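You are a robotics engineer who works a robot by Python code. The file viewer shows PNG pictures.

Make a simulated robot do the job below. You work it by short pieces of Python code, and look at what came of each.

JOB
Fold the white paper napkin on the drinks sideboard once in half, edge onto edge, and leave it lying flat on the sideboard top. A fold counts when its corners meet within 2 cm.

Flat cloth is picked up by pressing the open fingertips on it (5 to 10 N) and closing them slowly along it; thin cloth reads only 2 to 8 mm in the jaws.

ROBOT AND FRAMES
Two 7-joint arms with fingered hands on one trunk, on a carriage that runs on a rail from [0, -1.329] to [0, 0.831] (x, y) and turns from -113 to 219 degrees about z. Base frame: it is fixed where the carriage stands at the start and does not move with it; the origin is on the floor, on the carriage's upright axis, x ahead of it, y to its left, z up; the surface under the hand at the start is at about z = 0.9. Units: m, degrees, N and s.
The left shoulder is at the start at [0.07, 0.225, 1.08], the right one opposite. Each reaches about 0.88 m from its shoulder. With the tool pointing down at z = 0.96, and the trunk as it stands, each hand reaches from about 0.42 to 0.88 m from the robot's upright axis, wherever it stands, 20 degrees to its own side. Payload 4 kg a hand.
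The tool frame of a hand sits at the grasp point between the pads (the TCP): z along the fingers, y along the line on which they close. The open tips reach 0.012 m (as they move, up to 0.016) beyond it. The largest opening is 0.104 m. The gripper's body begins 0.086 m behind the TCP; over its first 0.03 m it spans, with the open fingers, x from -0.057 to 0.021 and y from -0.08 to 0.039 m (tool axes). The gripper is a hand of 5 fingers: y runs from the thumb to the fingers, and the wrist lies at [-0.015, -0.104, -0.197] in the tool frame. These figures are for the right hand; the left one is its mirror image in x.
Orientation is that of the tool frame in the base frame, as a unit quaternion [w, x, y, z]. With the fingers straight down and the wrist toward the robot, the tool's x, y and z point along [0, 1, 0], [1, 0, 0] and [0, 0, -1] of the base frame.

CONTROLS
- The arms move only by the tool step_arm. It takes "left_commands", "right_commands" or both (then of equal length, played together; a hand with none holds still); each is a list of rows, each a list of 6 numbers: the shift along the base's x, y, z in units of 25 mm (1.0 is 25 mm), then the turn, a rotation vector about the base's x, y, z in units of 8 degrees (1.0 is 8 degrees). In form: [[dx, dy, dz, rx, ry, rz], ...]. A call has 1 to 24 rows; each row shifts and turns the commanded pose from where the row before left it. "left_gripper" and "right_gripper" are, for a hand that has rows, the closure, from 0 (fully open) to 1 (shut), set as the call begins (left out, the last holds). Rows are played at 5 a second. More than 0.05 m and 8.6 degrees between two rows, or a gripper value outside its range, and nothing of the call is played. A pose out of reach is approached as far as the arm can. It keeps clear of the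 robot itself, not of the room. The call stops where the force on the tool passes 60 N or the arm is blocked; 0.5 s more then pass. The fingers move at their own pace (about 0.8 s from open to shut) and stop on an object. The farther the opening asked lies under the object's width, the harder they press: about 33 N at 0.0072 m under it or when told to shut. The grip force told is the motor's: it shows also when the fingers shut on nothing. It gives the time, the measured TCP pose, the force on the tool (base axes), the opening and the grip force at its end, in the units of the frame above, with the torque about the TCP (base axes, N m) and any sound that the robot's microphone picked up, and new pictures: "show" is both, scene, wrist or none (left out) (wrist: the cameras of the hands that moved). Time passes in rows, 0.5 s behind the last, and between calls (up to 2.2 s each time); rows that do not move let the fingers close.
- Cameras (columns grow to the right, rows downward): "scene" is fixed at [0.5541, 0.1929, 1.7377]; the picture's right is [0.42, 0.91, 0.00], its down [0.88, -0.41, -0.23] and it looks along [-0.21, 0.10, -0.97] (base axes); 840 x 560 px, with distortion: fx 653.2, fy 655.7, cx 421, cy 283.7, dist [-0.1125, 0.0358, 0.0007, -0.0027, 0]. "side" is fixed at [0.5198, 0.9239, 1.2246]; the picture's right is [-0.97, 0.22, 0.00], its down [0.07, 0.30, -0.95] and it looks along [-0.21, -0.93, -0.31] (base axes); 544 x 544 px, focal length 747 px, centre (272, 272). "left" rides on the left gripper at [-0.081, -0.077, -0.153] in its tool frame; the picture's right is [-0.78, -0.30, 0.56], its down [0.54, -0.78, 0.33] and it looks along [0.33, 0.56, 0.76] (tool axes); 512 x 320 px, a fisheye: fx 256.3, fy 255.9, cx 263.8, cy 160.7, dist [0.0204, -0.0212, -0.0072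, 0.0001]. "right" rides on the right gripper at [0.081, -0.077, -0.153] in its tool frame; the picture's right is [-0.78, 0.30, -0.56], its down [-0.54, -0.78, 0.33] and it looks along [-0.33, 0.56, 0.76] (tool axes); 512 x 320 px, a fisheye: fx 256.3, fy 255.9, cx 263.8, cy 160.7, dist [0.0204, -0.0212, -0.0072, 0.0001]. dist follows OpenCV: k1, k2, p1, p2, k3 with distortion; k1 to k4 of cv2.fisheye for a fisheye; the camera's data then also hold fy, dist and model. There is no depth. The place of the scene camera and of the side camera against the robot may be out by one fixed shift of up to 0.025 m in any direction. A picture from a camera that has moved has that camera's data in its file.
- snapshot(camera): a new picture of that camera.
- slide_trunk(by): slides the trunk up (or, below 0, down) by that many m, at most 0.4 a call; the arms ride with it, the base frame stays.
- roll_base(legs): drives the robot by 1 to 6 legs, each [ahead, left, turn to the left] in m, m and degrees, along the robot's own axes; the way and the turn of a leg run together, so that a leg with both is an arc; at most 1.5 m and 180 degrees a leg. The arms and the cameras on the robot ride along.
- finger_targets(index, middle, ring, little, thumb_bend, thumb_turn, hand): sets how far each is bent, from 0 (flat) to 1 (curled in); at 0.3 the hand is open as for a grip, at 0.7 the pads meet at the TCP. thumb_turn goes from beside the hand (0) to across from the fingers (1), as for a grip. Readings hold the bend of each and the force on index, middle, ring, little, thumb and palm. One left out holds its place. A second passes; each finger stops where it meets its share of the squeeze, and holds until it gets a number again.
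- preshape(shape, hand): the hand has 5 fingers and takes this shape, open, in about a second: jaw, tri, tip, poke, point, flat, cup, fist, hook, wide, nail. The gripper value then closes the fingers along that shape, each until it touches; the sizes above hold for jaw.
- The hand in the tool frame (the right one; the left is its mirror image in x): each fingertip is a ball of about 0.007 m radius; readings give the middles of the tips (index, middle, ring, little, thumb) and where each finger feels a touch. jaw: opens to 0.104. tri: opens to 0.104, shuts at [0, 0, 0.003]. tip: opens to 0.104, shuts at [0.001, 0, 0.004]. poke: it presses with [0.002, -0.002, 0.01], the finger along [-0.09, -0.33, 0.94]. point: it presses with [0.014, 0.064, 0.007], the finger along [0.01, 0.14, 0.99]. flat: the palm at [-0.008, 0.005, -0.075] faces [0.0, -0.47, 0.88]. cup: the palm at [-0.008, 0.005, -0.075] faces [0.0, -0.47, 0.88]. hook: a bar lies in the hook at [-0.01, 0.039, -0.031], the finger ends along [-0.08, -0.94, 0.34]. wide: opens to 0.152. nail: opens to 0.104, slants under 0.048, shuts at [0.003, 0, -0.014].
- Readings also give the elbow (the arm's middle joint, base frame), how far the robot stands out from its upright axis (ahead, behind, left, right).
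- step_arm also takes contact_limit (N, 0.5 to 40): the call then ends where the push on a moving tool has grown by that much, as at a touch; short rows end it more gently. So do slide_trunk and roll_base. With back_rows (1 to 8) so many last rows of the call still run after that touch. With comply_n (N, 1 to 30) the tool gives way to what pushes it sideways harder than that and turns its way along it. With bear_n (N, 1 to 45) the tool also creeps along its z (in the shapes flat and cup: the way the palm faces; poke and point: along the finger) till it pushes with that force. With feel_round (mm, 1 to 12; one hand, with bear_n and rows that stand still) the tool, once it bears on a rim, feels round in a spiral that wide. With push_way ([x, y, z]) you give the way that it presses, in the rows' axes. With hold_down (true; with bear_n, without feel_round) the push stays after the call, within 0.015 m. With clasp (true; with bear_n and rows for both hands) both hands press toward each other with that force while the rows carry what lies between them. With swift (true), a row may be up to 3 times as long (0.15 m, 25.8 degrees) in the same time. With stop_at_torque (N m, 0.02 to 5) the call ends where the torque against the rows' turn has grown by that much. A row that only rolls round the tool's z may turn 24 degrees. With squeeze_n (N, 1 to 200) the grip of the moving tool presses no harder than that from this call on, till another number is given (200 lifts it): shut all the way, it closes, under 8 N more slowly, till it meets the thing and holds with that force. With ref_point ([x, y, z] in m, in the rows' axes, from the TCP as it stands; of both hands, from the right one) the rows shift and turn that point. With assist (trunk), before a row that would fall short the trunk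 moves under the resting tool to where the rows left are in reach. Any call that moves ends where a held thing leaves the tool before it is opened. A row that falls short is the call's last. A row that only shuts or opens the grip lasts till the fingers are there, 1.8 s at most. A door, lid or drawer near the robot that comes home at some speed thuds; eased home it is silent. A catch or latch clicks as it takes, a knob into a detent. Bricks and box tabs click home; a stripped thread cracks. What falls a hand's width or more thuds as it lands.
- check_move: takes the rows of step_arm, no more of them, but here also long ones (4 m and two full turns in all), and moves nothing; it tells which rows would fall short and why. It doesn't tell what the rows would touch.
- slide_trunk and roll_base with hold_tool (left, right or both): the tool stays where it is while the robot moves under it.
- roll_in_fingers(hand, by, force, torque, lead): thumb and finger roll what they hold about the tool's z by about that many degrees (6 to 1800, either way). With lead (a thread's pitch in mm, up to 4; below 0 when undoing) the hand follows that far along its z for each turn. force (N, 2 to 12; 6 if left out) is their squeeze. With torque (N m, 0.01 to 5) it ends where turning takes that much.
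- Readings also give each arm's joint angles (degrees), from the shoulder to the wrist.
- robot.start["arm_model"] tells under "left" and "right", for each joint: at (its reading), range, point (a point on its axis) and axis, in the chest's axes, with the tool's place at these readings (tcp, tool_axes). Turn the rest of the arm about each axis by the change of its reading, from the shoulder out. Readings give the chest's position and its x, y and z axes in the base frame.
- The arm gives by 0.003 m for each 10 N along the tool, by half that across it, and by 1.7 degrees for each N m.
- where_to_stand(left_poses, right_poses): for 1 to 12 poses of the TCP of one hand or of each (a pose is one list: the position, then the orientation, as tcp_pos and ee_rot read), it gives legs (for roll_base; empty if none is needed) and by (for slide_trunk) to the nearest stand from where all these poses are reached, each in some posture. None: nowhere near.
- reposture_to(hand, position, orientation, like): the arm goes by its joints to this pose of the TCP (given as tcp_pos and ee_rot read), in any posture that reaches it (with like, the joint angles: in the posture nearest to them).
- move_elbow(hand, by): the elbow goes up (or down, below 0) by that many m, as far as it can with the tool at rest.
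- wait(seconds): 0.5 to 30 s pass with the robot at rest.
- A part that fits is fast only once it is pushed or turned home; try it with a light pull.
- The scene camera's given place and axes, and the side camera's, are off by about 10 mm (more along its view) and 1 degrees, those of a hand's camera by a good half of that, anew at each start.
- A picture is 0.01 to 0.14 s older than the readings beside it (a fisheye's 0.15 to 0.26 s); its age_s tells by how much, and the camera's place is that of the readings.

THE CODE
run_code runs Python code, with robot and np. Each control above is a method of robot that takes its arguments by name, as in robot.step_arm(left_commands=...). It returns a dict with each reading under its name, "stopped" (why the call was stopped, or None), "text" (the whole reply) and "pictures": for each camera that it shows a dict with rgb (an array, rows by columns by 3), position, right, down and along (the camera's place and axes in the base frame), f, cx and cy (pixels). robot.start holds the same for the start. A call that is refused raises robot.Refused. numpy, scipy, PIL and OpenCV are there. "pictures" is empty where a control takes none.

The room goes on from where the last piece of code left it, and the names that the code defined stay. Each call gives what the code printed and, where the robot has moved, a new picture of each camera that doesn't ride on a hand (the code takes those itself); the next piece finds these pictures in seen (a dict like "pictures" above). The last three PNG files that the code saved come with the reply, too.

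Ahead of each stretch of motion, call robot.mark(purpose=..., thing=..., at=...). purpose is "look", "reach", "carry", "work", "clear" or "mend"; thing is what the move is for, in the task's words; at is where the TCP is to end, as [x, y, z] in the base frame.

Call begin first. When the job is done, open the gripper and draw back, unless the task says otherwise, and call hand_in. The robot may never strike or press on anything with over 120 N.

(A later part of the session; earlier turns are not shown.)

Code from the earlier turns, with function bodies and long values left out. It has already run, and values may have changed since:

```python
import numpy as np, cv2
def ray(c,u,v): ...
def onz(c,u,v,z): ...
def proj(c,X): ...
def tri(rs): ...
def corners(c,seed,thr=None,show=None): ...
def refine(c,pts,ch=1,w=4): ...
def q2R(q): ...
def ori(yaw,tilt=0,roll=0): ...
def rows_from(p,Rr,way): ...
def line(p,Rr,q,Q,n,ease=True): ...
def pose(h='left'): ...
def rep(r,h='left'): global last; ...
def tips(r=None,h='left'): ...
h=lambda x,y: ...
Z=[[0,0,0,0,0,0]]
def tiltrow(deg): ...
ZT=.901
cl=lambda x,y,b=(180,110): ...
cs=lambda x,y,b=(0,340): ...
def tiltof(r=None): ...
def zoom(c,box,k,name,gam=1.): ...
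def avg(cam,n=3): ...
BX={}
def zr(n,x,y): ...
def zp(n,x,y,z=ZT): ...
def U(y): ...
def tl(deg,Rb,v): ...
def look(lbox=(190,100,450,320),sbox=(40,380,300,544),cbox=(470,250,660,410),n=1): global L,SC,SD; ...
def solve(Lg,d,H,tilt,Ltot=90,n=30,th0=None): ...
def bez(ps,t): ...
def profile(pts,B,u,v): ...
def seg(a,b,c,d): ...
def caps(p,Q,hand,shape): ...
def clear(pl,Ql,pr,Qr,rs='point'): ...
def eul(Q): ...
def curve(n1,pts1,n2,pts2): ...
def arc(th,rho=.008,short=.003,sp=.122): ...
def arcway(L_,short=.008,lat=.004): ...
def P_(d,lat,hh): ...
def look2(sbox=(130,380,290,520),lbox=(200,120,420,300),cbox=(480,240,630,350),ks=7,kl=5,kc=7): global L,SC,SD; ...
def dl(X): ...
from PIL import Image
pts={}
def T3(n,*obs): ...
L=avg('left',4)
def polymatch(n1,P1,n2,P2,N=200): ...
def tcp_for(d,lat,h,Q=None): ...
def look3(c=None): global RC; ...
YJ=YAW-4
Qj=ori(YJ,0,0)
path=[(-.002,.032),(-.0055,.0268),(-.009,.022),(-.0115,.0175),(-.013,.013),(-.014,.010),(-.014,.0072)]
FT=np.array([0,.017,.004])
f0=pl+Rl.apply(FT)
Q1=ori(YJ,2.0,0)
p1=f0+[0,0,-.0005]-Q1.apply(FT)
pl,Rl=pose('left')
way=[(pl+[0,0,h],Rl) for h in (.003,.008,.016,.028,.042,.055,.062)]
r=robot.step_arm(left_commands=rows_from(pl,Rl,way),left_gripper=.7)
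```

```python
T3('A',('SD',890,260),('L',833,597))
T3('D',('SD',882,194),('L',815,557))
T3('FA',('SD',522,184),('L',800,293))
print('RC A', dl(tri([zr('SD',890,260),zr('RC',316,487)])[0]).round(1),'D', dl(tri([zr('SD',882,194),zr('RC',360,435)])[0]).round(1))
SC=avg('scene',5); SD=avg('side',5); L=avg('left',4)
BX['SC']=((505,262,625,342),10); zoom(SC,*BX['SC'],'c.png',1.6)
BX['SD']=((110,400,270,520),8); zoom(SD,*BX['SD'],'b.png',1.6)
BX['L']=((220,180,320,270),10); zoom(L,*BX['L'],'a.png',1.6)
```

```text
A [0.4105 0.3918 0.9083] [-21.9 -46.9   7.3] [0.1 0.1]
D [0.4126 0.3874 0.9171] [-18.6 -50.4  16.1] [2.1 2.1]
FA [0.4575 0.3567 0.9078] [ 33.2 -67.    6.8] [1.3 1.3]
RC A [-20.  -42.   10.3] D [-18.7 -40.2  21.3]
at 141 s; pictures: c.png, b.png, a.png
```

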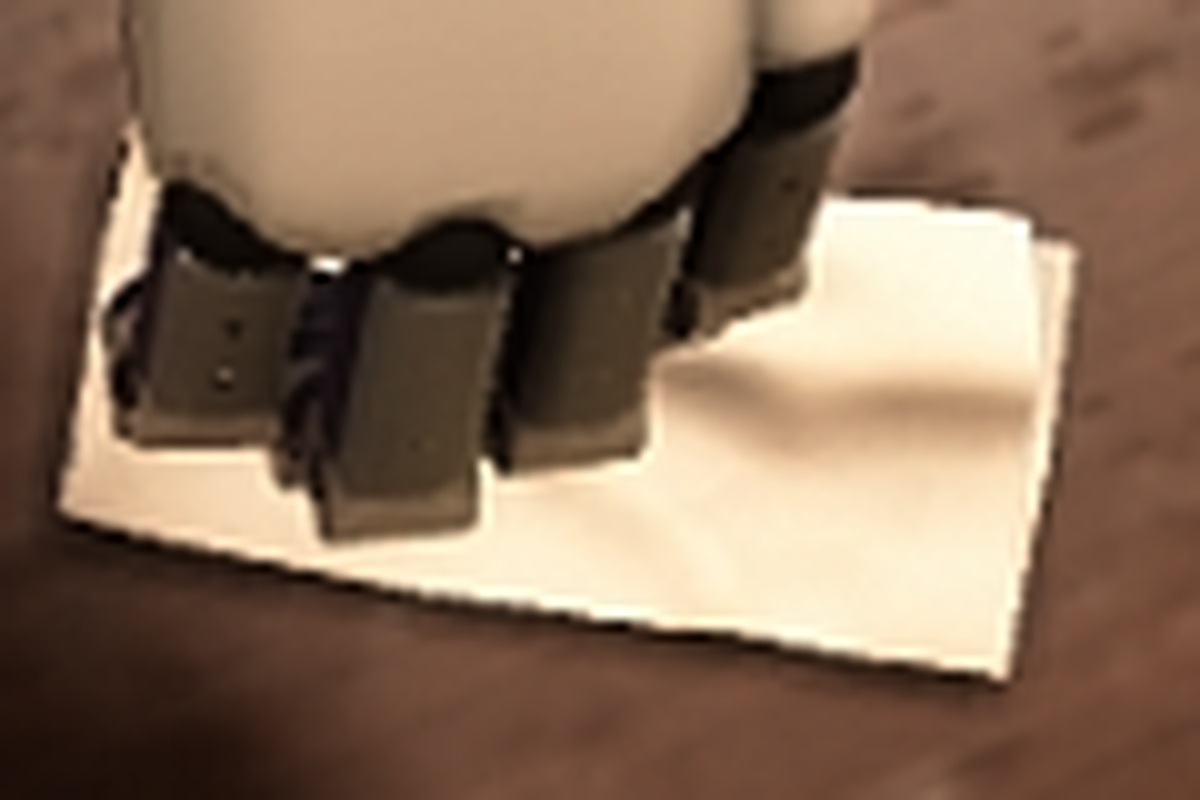

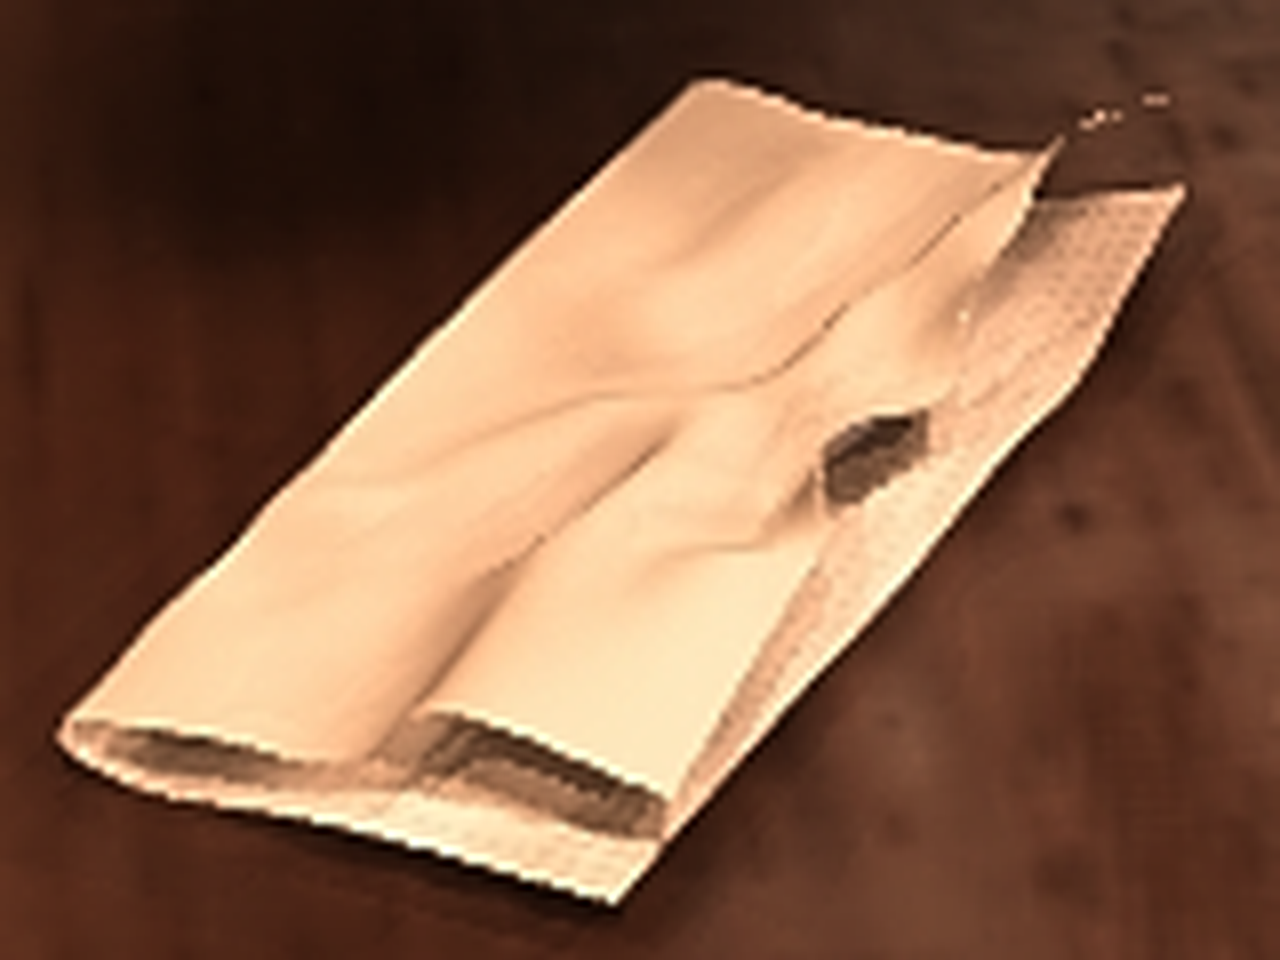

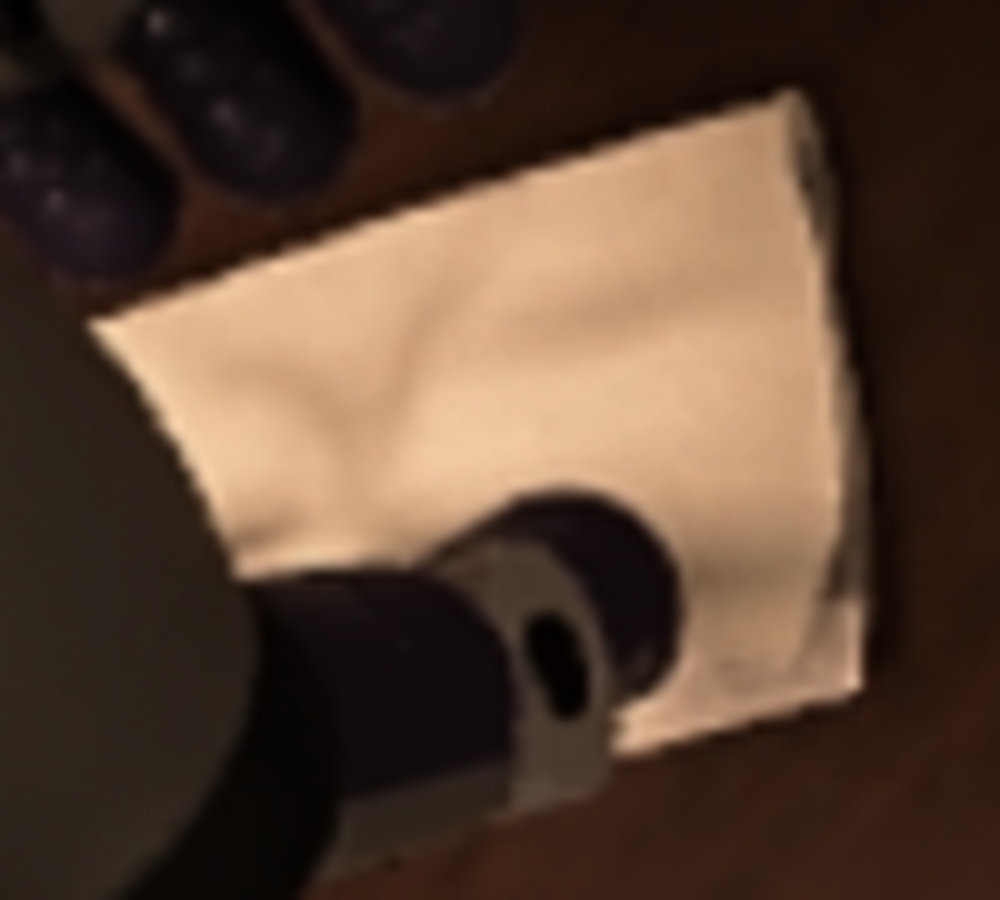

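```python
T3('A',('SD',1187,186),('L',862,688))
T3('D',('SD',1175,98),('L',795,668))
T3('FA',('SD',697,84),('L',797,92),('SC',58,510))
T3('B',('SD',616,905),('SC',1078,248))
T3('C',('SD',667,800),('SC',1030,218))
T3('FB',('SD',58,735),('SC',1008,682))
T3('ridge',('SD',435,710),('SC',1037,370))
print('AD',np.linalg.norm(pts['A']-pts['D']),'BC',np.linalg.norm(pts['B']-pts['C']))
print('AB',np.linalg.norm(pts['A']-pts['B']),'A-FA',np.linalg.norm(pts['A']-pts['FA']),'B-FB',np.linalg.norm(pts['B']-pts['FB']),'DC',np.linalg.norm(pts['D']-pts['C']))
```

```text
A [0.4108 0.3917 0.9085] [-21.6 -46.8   7.5] [0.4 0.4]
D [0.4123 0.3921 0.9191] [-20.3 -46.   18.1] [0.6 0.6]
FA [0.4575 0.3556 0.9072] [ 33.5 -68.1   6.2] [1.4 2.  1.8]
B [0.4823 0.4924 0.9039] [18.2 70.1  2.9] [1.3 1.3]
C [0.4768 0.4865 0.9094] [14.6 62.9  8.4] [1. 1.]
FB [0.5281 0.4563 0.9035] [72.4 48.6  2.5] [1.8 1.8]
ridge [0.4953 0.4758 0.9141] [35.4 57.9 13.1] [0.9 0.9]
AD 0.010676733817041973 BC 0.009807448754476754
AB 0.12359248951606167 A-FA 0.059026336874780476 B-FB 0.05837331005996006 DC 0.11475379722928628
at 141 s; pictures: none, as the robot has not moved
```

```python
T3('A2',('SD',1187,186),('SC',132,112))
T3('FA2',('SD',697,84),('SC',58,510))
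T3('FA3',('SD',697,84),('L',797,92))
# apparent table height for the side/scene pair from the wood grain
import cv2
def rect(c,z,x0,x1,y0,y1,s=.0007):
    xs=np.arange(x0,x1,s); ys=np.arange(y0,y1,s)
    X,Y=np.meshgrid(xs,ys,indexing='ij'); P=np.c_[X.ravel(),Y.ravel(),np.full(X.size,z)]
    q=proj(c,P).astype(np.float32).reshape(len(xs),len(ys),2)
    g=c['rgb'].astype(np.float32).mean(2)
    im=np.log(cv2.remap(g,q[...,0],q[...,1],cv2.INTER_CUBIC)+5)
    return cv2.GaussianBlur(im,(0,0),1.8)-cv2.GaussianBlur(im,(0,0),7)
for box in [(.36,.44,.505,.56),(.35,.41,.47,.55),(.50,.58,.51,.57)]:
    best=[]
    for z in np.arange(.888,.913,.001):
        a=rect(SD,z,*box); b=rect(SC,z,*box)
        m=cv2.matchTemplate(a,b[6:-6,:],cv2.TM_CCOEFF_NORMED)
        best.append((round(float(m.max()),3),round(z,3),int(m.argmax())-6))
    print(box,sorted(best)[-3:])
```

```text
A2 [0.412  0.3872 0.9054] [-19.2 -50.8   4.4] [2.5 2.5]
FA2 [0.4567 0.3542 0.9057] [ 33.2 -69.7   4.7] [0.7 0.7]
FA3 [0.4574 0.3572 0.9081] [ 32.9 -66.5   7.1] [1.1 1.1]
code88:11: RuntimeWarning: invalid value encountered in log
  im=np.log(cv2.remap(g,q[...,0],q[...,1],cv2.INTER_CUBIC)+5)
(0.36, 0.44, 0.505, 0.56) [(0.0, np.float64(0.911), -6), (0.0, np.float64(0.912), -6), (0.0, np.float64(0.913), -6)]
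(0.35, 0.41, 0.47, 0.55) [(0.125, np.float64(0.91), -6), (0.133, np.float64(0.911), -5), (0.133, np.float64(0.912), -3)]
(0.5, 0.58, 0.51, 0.57) [(0.0, np.float64(0.911), -6), (0.0, np.float64(0.912), -6), (0.0, np.float64(0.913), -6)]
at 141 s; pictures: none, as the robot has not moved
```

```python
A_=tri([zr('SD',1187,186),zr('SC',132,112)])[0]; B_=pts['B']
M=np.r_[((A_+B_)/2)[:2],ZT]; YAW=float(np.degrees(np.arctan2(-(B_-A_)[0],(B_-A_)[1])))
u=np.array([np.cos(np.radians(YAW)),np.sin(np.radians(YAW)),0]); v=np.array([-u[1],u[0],0])
print(M,YAW)
for x,y in [(1175,98),(1060,138),(1030,205),(965,290),(950,390),(925,412),(870,418),(825,455),(822,520),(760,650),(667,800)]:
    print((x,y),[dl(zp('SD',x,y,ZT+h)).round(0)[:2].tolist() for h in (.006,.010,.014,.018)])
RC=avg('right',6); BX['RC']=((int(BX['RC'][0][0])+25,int(BX['RC'][0][1])+15,int(BX['RC'][0][0])+100,int(BX['RC'][0][1])+90),13); zoom(RC,*BX['RC'],'a.png',2.5)
```

```text
[0.4471 0.4398 0.901 ] -33.75260605330257
(1175, 98) [[5.0, -79.0], [2.0, -73.0], [-0.0, -66.0], [-3.0, -59.0]]
(1060, 138) [[13.0, -67.0], [10.0, -61.0], [7.0, -54.0], [5.0, -47.0]]
(1030, 205) [[11.0, -53.0], [8.0, -47.0], [5.0, -40.0], [2.0, -34.0]]
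(965, 290) [[10.0, -35.0], [7.0, -29.0], [4.0, -23.0], [2.0, -17.0]]
(950, 390) [[4.0, -18.0], [1.0, -12.0], [-2.0, -6.0], [-4.0, 0.0]]
(925, 412) [[4.0, -13.0], [2.0, -7.0], [-1.0, -1.0], [-4.0, 5.0]]
(870, 418) [[9.0, -10.0], [6.0, -5.0], [3.0, 1.0], [0.0, 7.0]]
(825, 455) [[10.0, -3.0], [7.0, 3.0], [4.0, 9.0], [2.0, 14.0]]
(822, 520) [[6.0, 7.0], [3.0, 13.0], [0.0, 19.0], [-3.0, 24.0]]
(760, 650) [[2.0, 28.0], [-1.0, 34.0], [-4.0, 39.0], [-6.0, 45.0]]
(667, 800) [[-0.0, 52.0], [-3.0, 57.0], [-6.0, 62.0], [-9.0, 67.0]]
at 141 s; pictures: a.png
```

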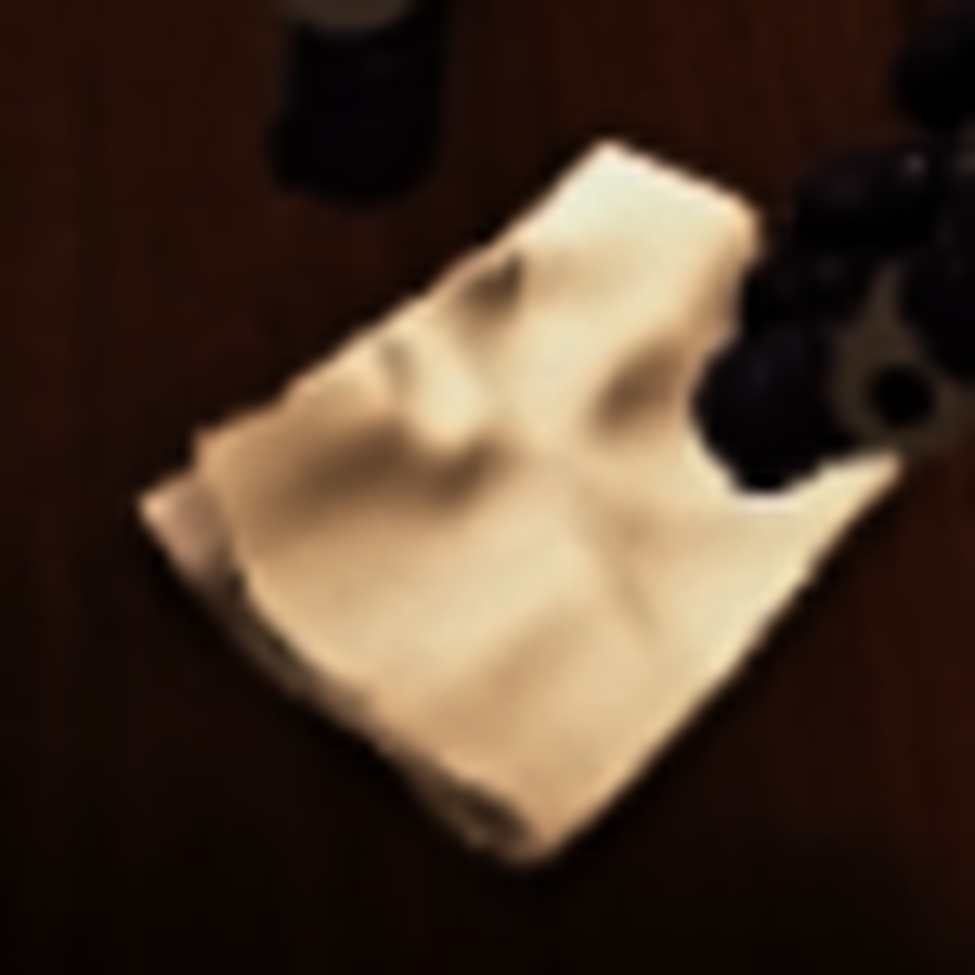

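```python
endl=np.array([.413,.50,1.11]); endr=np.array([.45,.09,1.11])
robot.mark(purpose='clear',thing='the folded napkin',at=[float(x) for x in endl])
r=robot.preshape(shape='jaw',hand='right'); last=r
pl,Rl=pose('left'); pr,Rr=pose('right')
rl=rows_from(pl,Rl,line(pl,Rl,endl,ori(-5,5),8)); rr=rows_from(pr,Rr,line(pr,Rr,endr,ori(42,10),8))
c=robot.check_move(left_commands=rl,right_commands=rr)['text']; print(c)
if 'every row is in reach' in c:
    r=robot.step_arm(left_commands=rl,right_commands=rr,left_gripper=0,right_gripper=0); rep(r); rep(r,'right')
    r=robot.wait(seconds=2); last=r
SC=avg('scene',5); SD=avg('side',5); L=avg('left',4)
BX['SC']=((505,255,625,342),10); zoom(SC,*BX['SC'],'c.png',1.6)
BX['SD']=((110,400,270,520),8); zoom(SD,*BX['SD'],'b.png',1.4)
q=proj(L,P_(.03,0,0))[0].astype(int); BX['L']=((q[0]-55,q[1]-45,q[0]+55,q[1]+45),10); zoom(L,*BX['L'],'a.png',1.2)
```

```text
every row is in reach
left fingertips at the last pose, as now bent (base frame): [[0.434, 0.492, 1.109], [0.436, 0.509, 1.11], [0.437, 0.525, 1.113], [0.439, 0.539, 1.125], [0.388, 0.502, 1.106]]
right fingertips at the last pose, as now bent (base frame): [[0.489, 0.133, 1.118], [0.499, 0.12, 1.115], [0.511, 0.109, 1.119], [0.512, 0.09, 1.133], [0.407, 0.051, 1.097]]
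t 144.4 stopped None
  tcp_pos [0.4106, 0.4992, 1.1114]
  ee_rot [0.03, 0.738, 0.673, 0.028]
  contact_force [0.0, 0.4, 0.1]
  torque [0.01, -0.02, 0.0]
  gripper_width 0.1016
  finger_force 0.1
  bend [0.3, 0.3, 0.3, 0.33, 0.3, 0.97]
  finger forces [0.0, 0.1, 0.1, 0.1, 0.0, 0.1]
  fingertips [[-0.0057, 0.0581, 0.0031], [0.0108, 0.0589, 0.0041], [0.0282, 0.0584, 0.0001], [0.0414, 0.0546, -0.0178], [0.0007, -0.0592, 0.0029]]
  joint angles [-7.2, 84.8, 54.6, 104.8, 91.7, -95.7, 7.0]
t 144.4 stopped None
  tcp_pos [0.4502, 0.0902, 1.1107]
  ee_rot [0.034, 0.403, 0.911, 0.081]
  contact_force [0.4, 1.0, -0.4]
  torque [0.01, -0.02, -0.05]
  gripper_width 0.0951
  finger_force 0.1
  bend [0.31, 0.3, 0.3, 0.3, 0.35, 0.97]
  finger forces [0.1, 0.0, 0.0, 0.0, 0.0, 0.0]
  fingertips [[0.0057, 0.0588, 0.0015], [-0.0108, 0.0602, 0.0041], [-0.0266, 0.0592, 0.0005], [-0.0434, 0.0574, -0.0187], [0.0, -0.059, 0.0011]]
  joint angles [114.6, 20.9, -78.1, 109.8, -98.4, 71.1, -125.0]
at 150 s; pictures: scene, side, c.png, b.png, a.png
```

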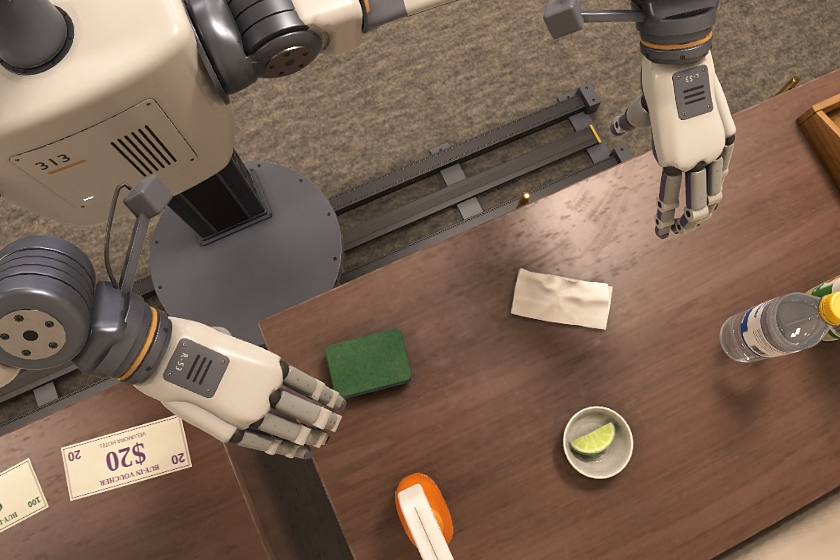

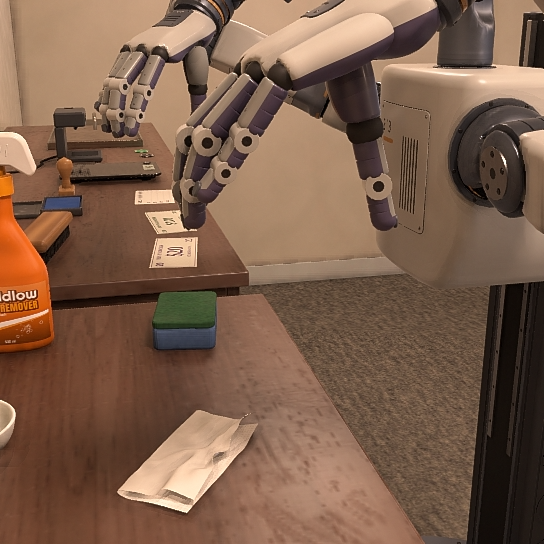

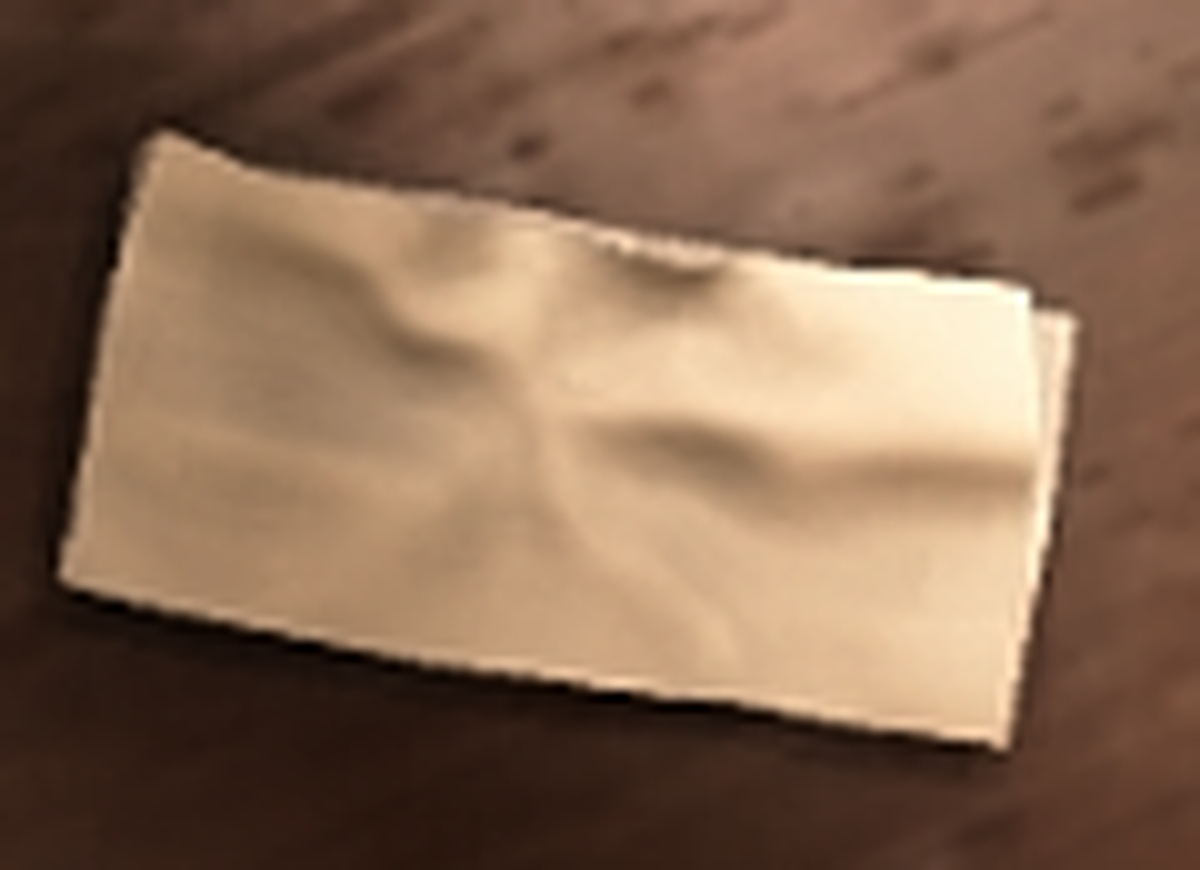

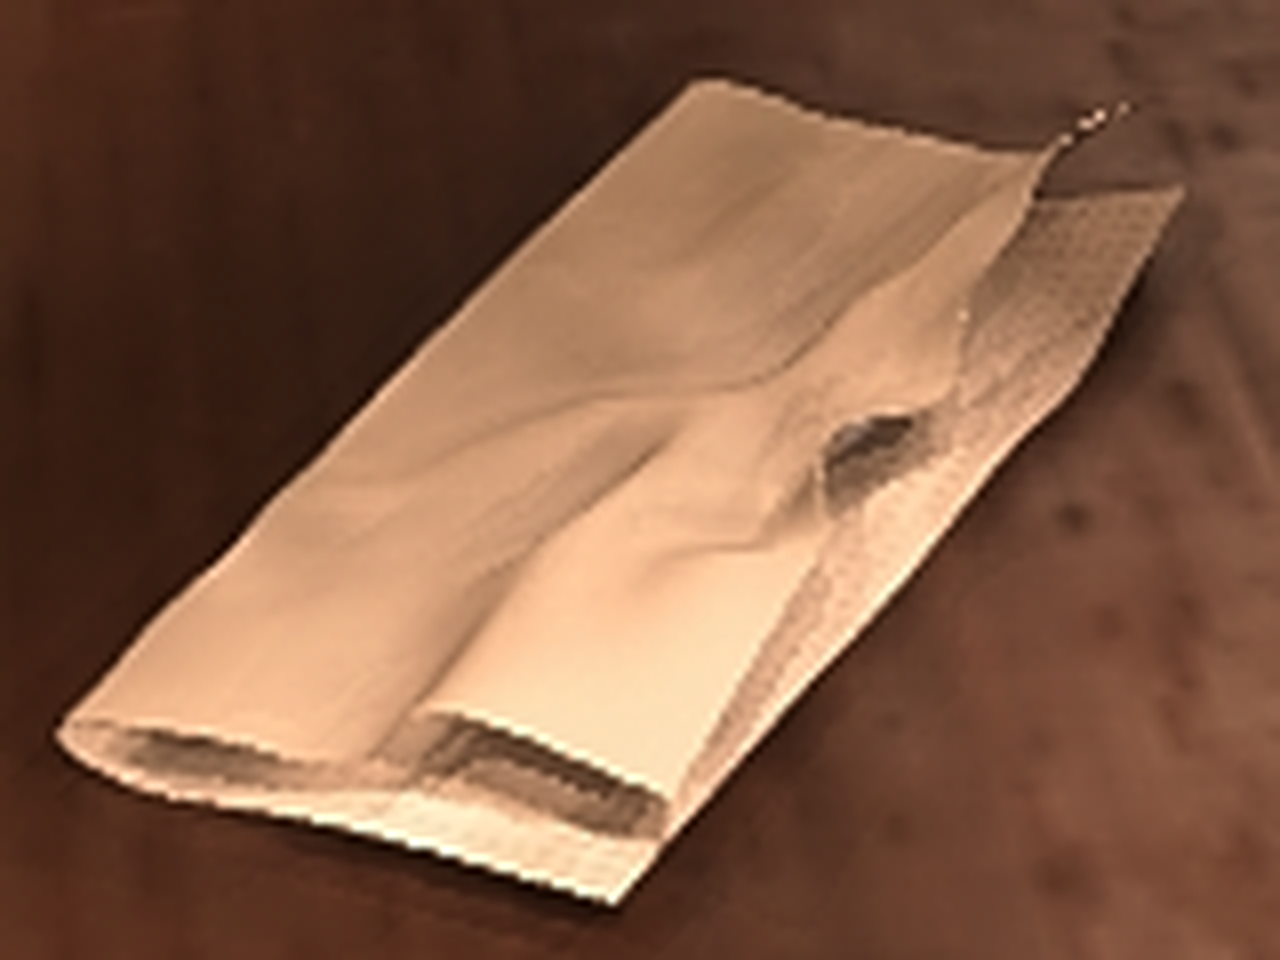

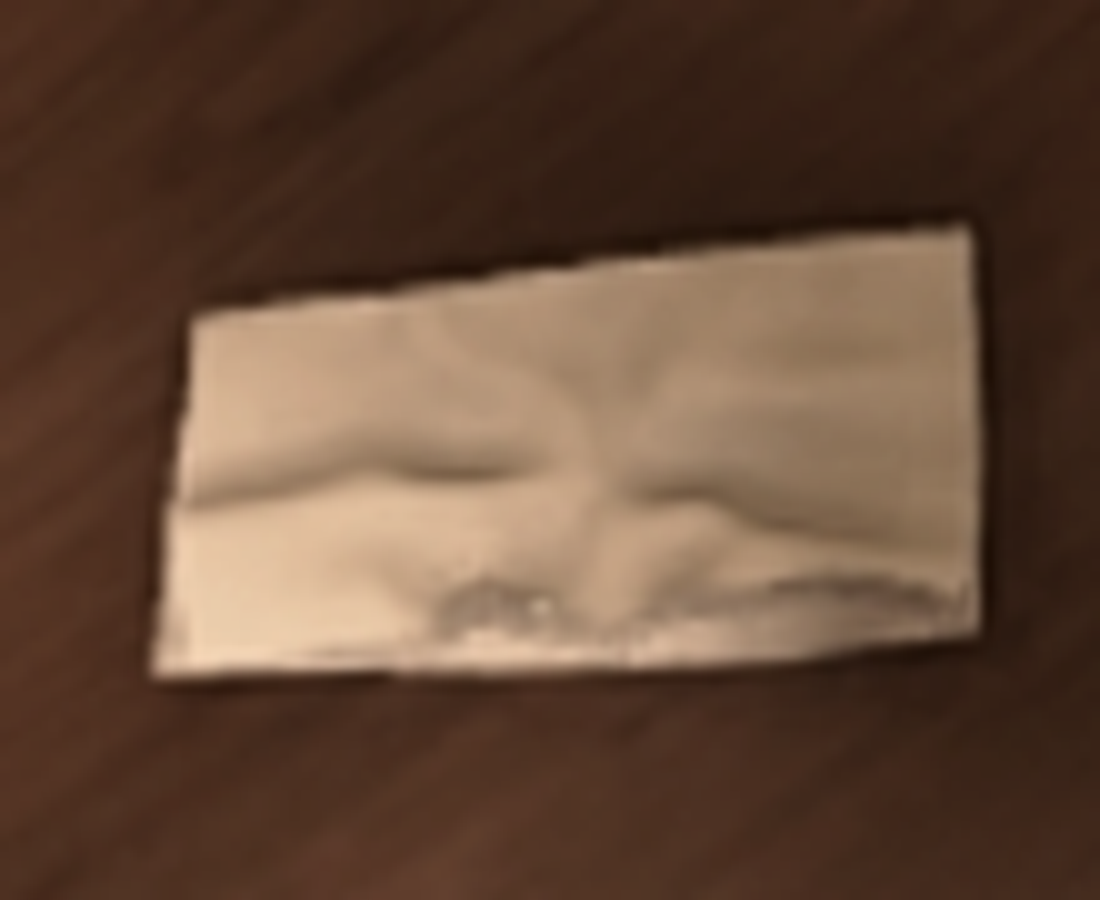

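```python
T3('A',('SD',1187,186),('SC',143,148),('L',980,636))
T3('D',('SD',1170,98),('SC',163,128))
T3('B',('SD',616,905),('SC',1078,316),('L',152,680))
T3('C',('SD',667,800),('SC',1030,288))
T3('FA',('SD',697,84),('SC',58,580),('L',970,224))
T3('FB',('SD',58,735),('SC',1008,752),('L',193,316))
T3('pucker',('SD',850,430),('SC',665,255),('L',495,582))
print('AD',np.linalg.norm(pts['A']-pts['D']),'BC',np.linalg.norm(pts['B']-pts['C']))
Image.fromarray(np.vstack([robot.start['pictures']['scene']['rgb'],SC['rgb']])).save('a.png')
```

```text
A [0.4105 0.3898 0.907 ] [ -2.7 -62.    6. ] [0.5 0.8 0.3]
D [0.4119 0.3906 0.918 ] [ -1.9 -60.5  17. ] [0. 0.]
B [0.4819 0.4925 0.9036] [-0.3 63.1  2.6] [1.  1.4 0.5]
C [0.4768 0.4865 0.9094] [-1.3 55.3  8.4] [1. 1.]
FA [0.4575 0.3544 0.9066] [ 56.1 -65.2   5.6] [1.5 0.4 1.6]
FB [0.5284 0.4564 0.9039] [58.4 59.   2.9] [2.1 1.5 0.6]
pucker [0.4544 0.4417 0.9168] [ 5.   5.6 15.8] [1.8 0.6 2.1]
AD 0.01113531279402011 BC 0.009779890650385408
at 150 s; pictures: a.png
```

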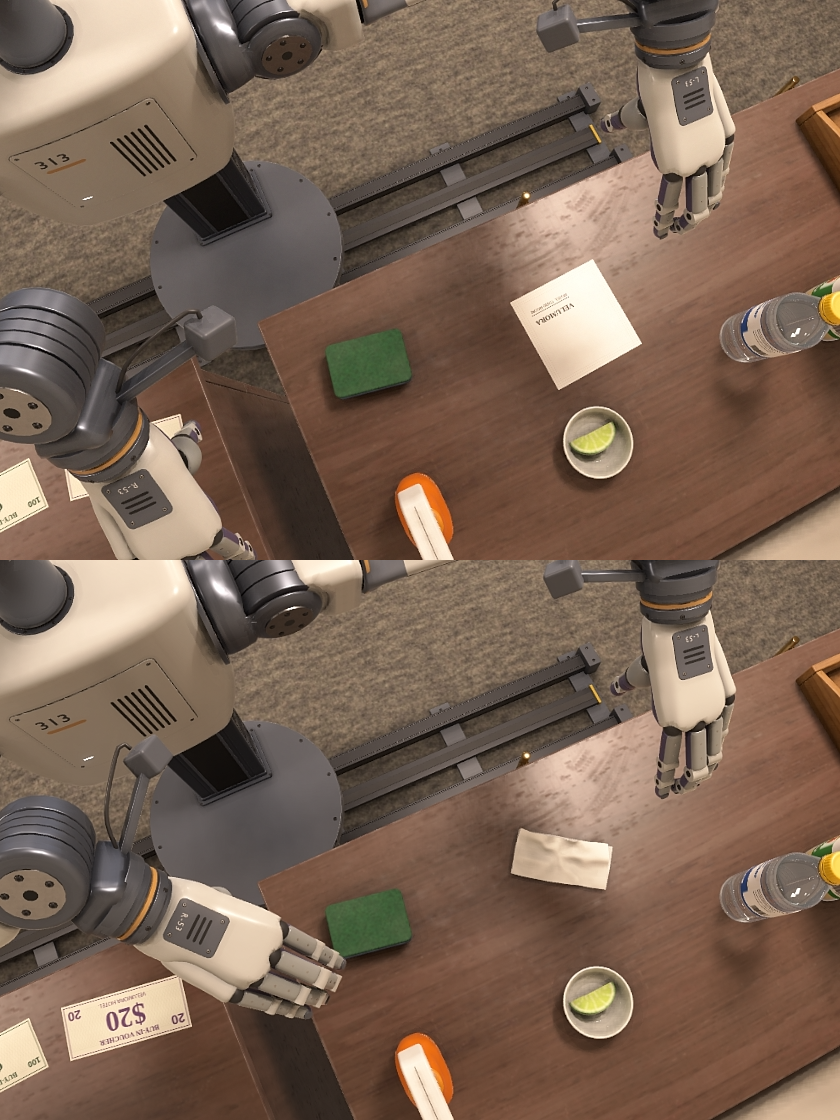

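Request:
hand_in()

```text
Handed in.
```

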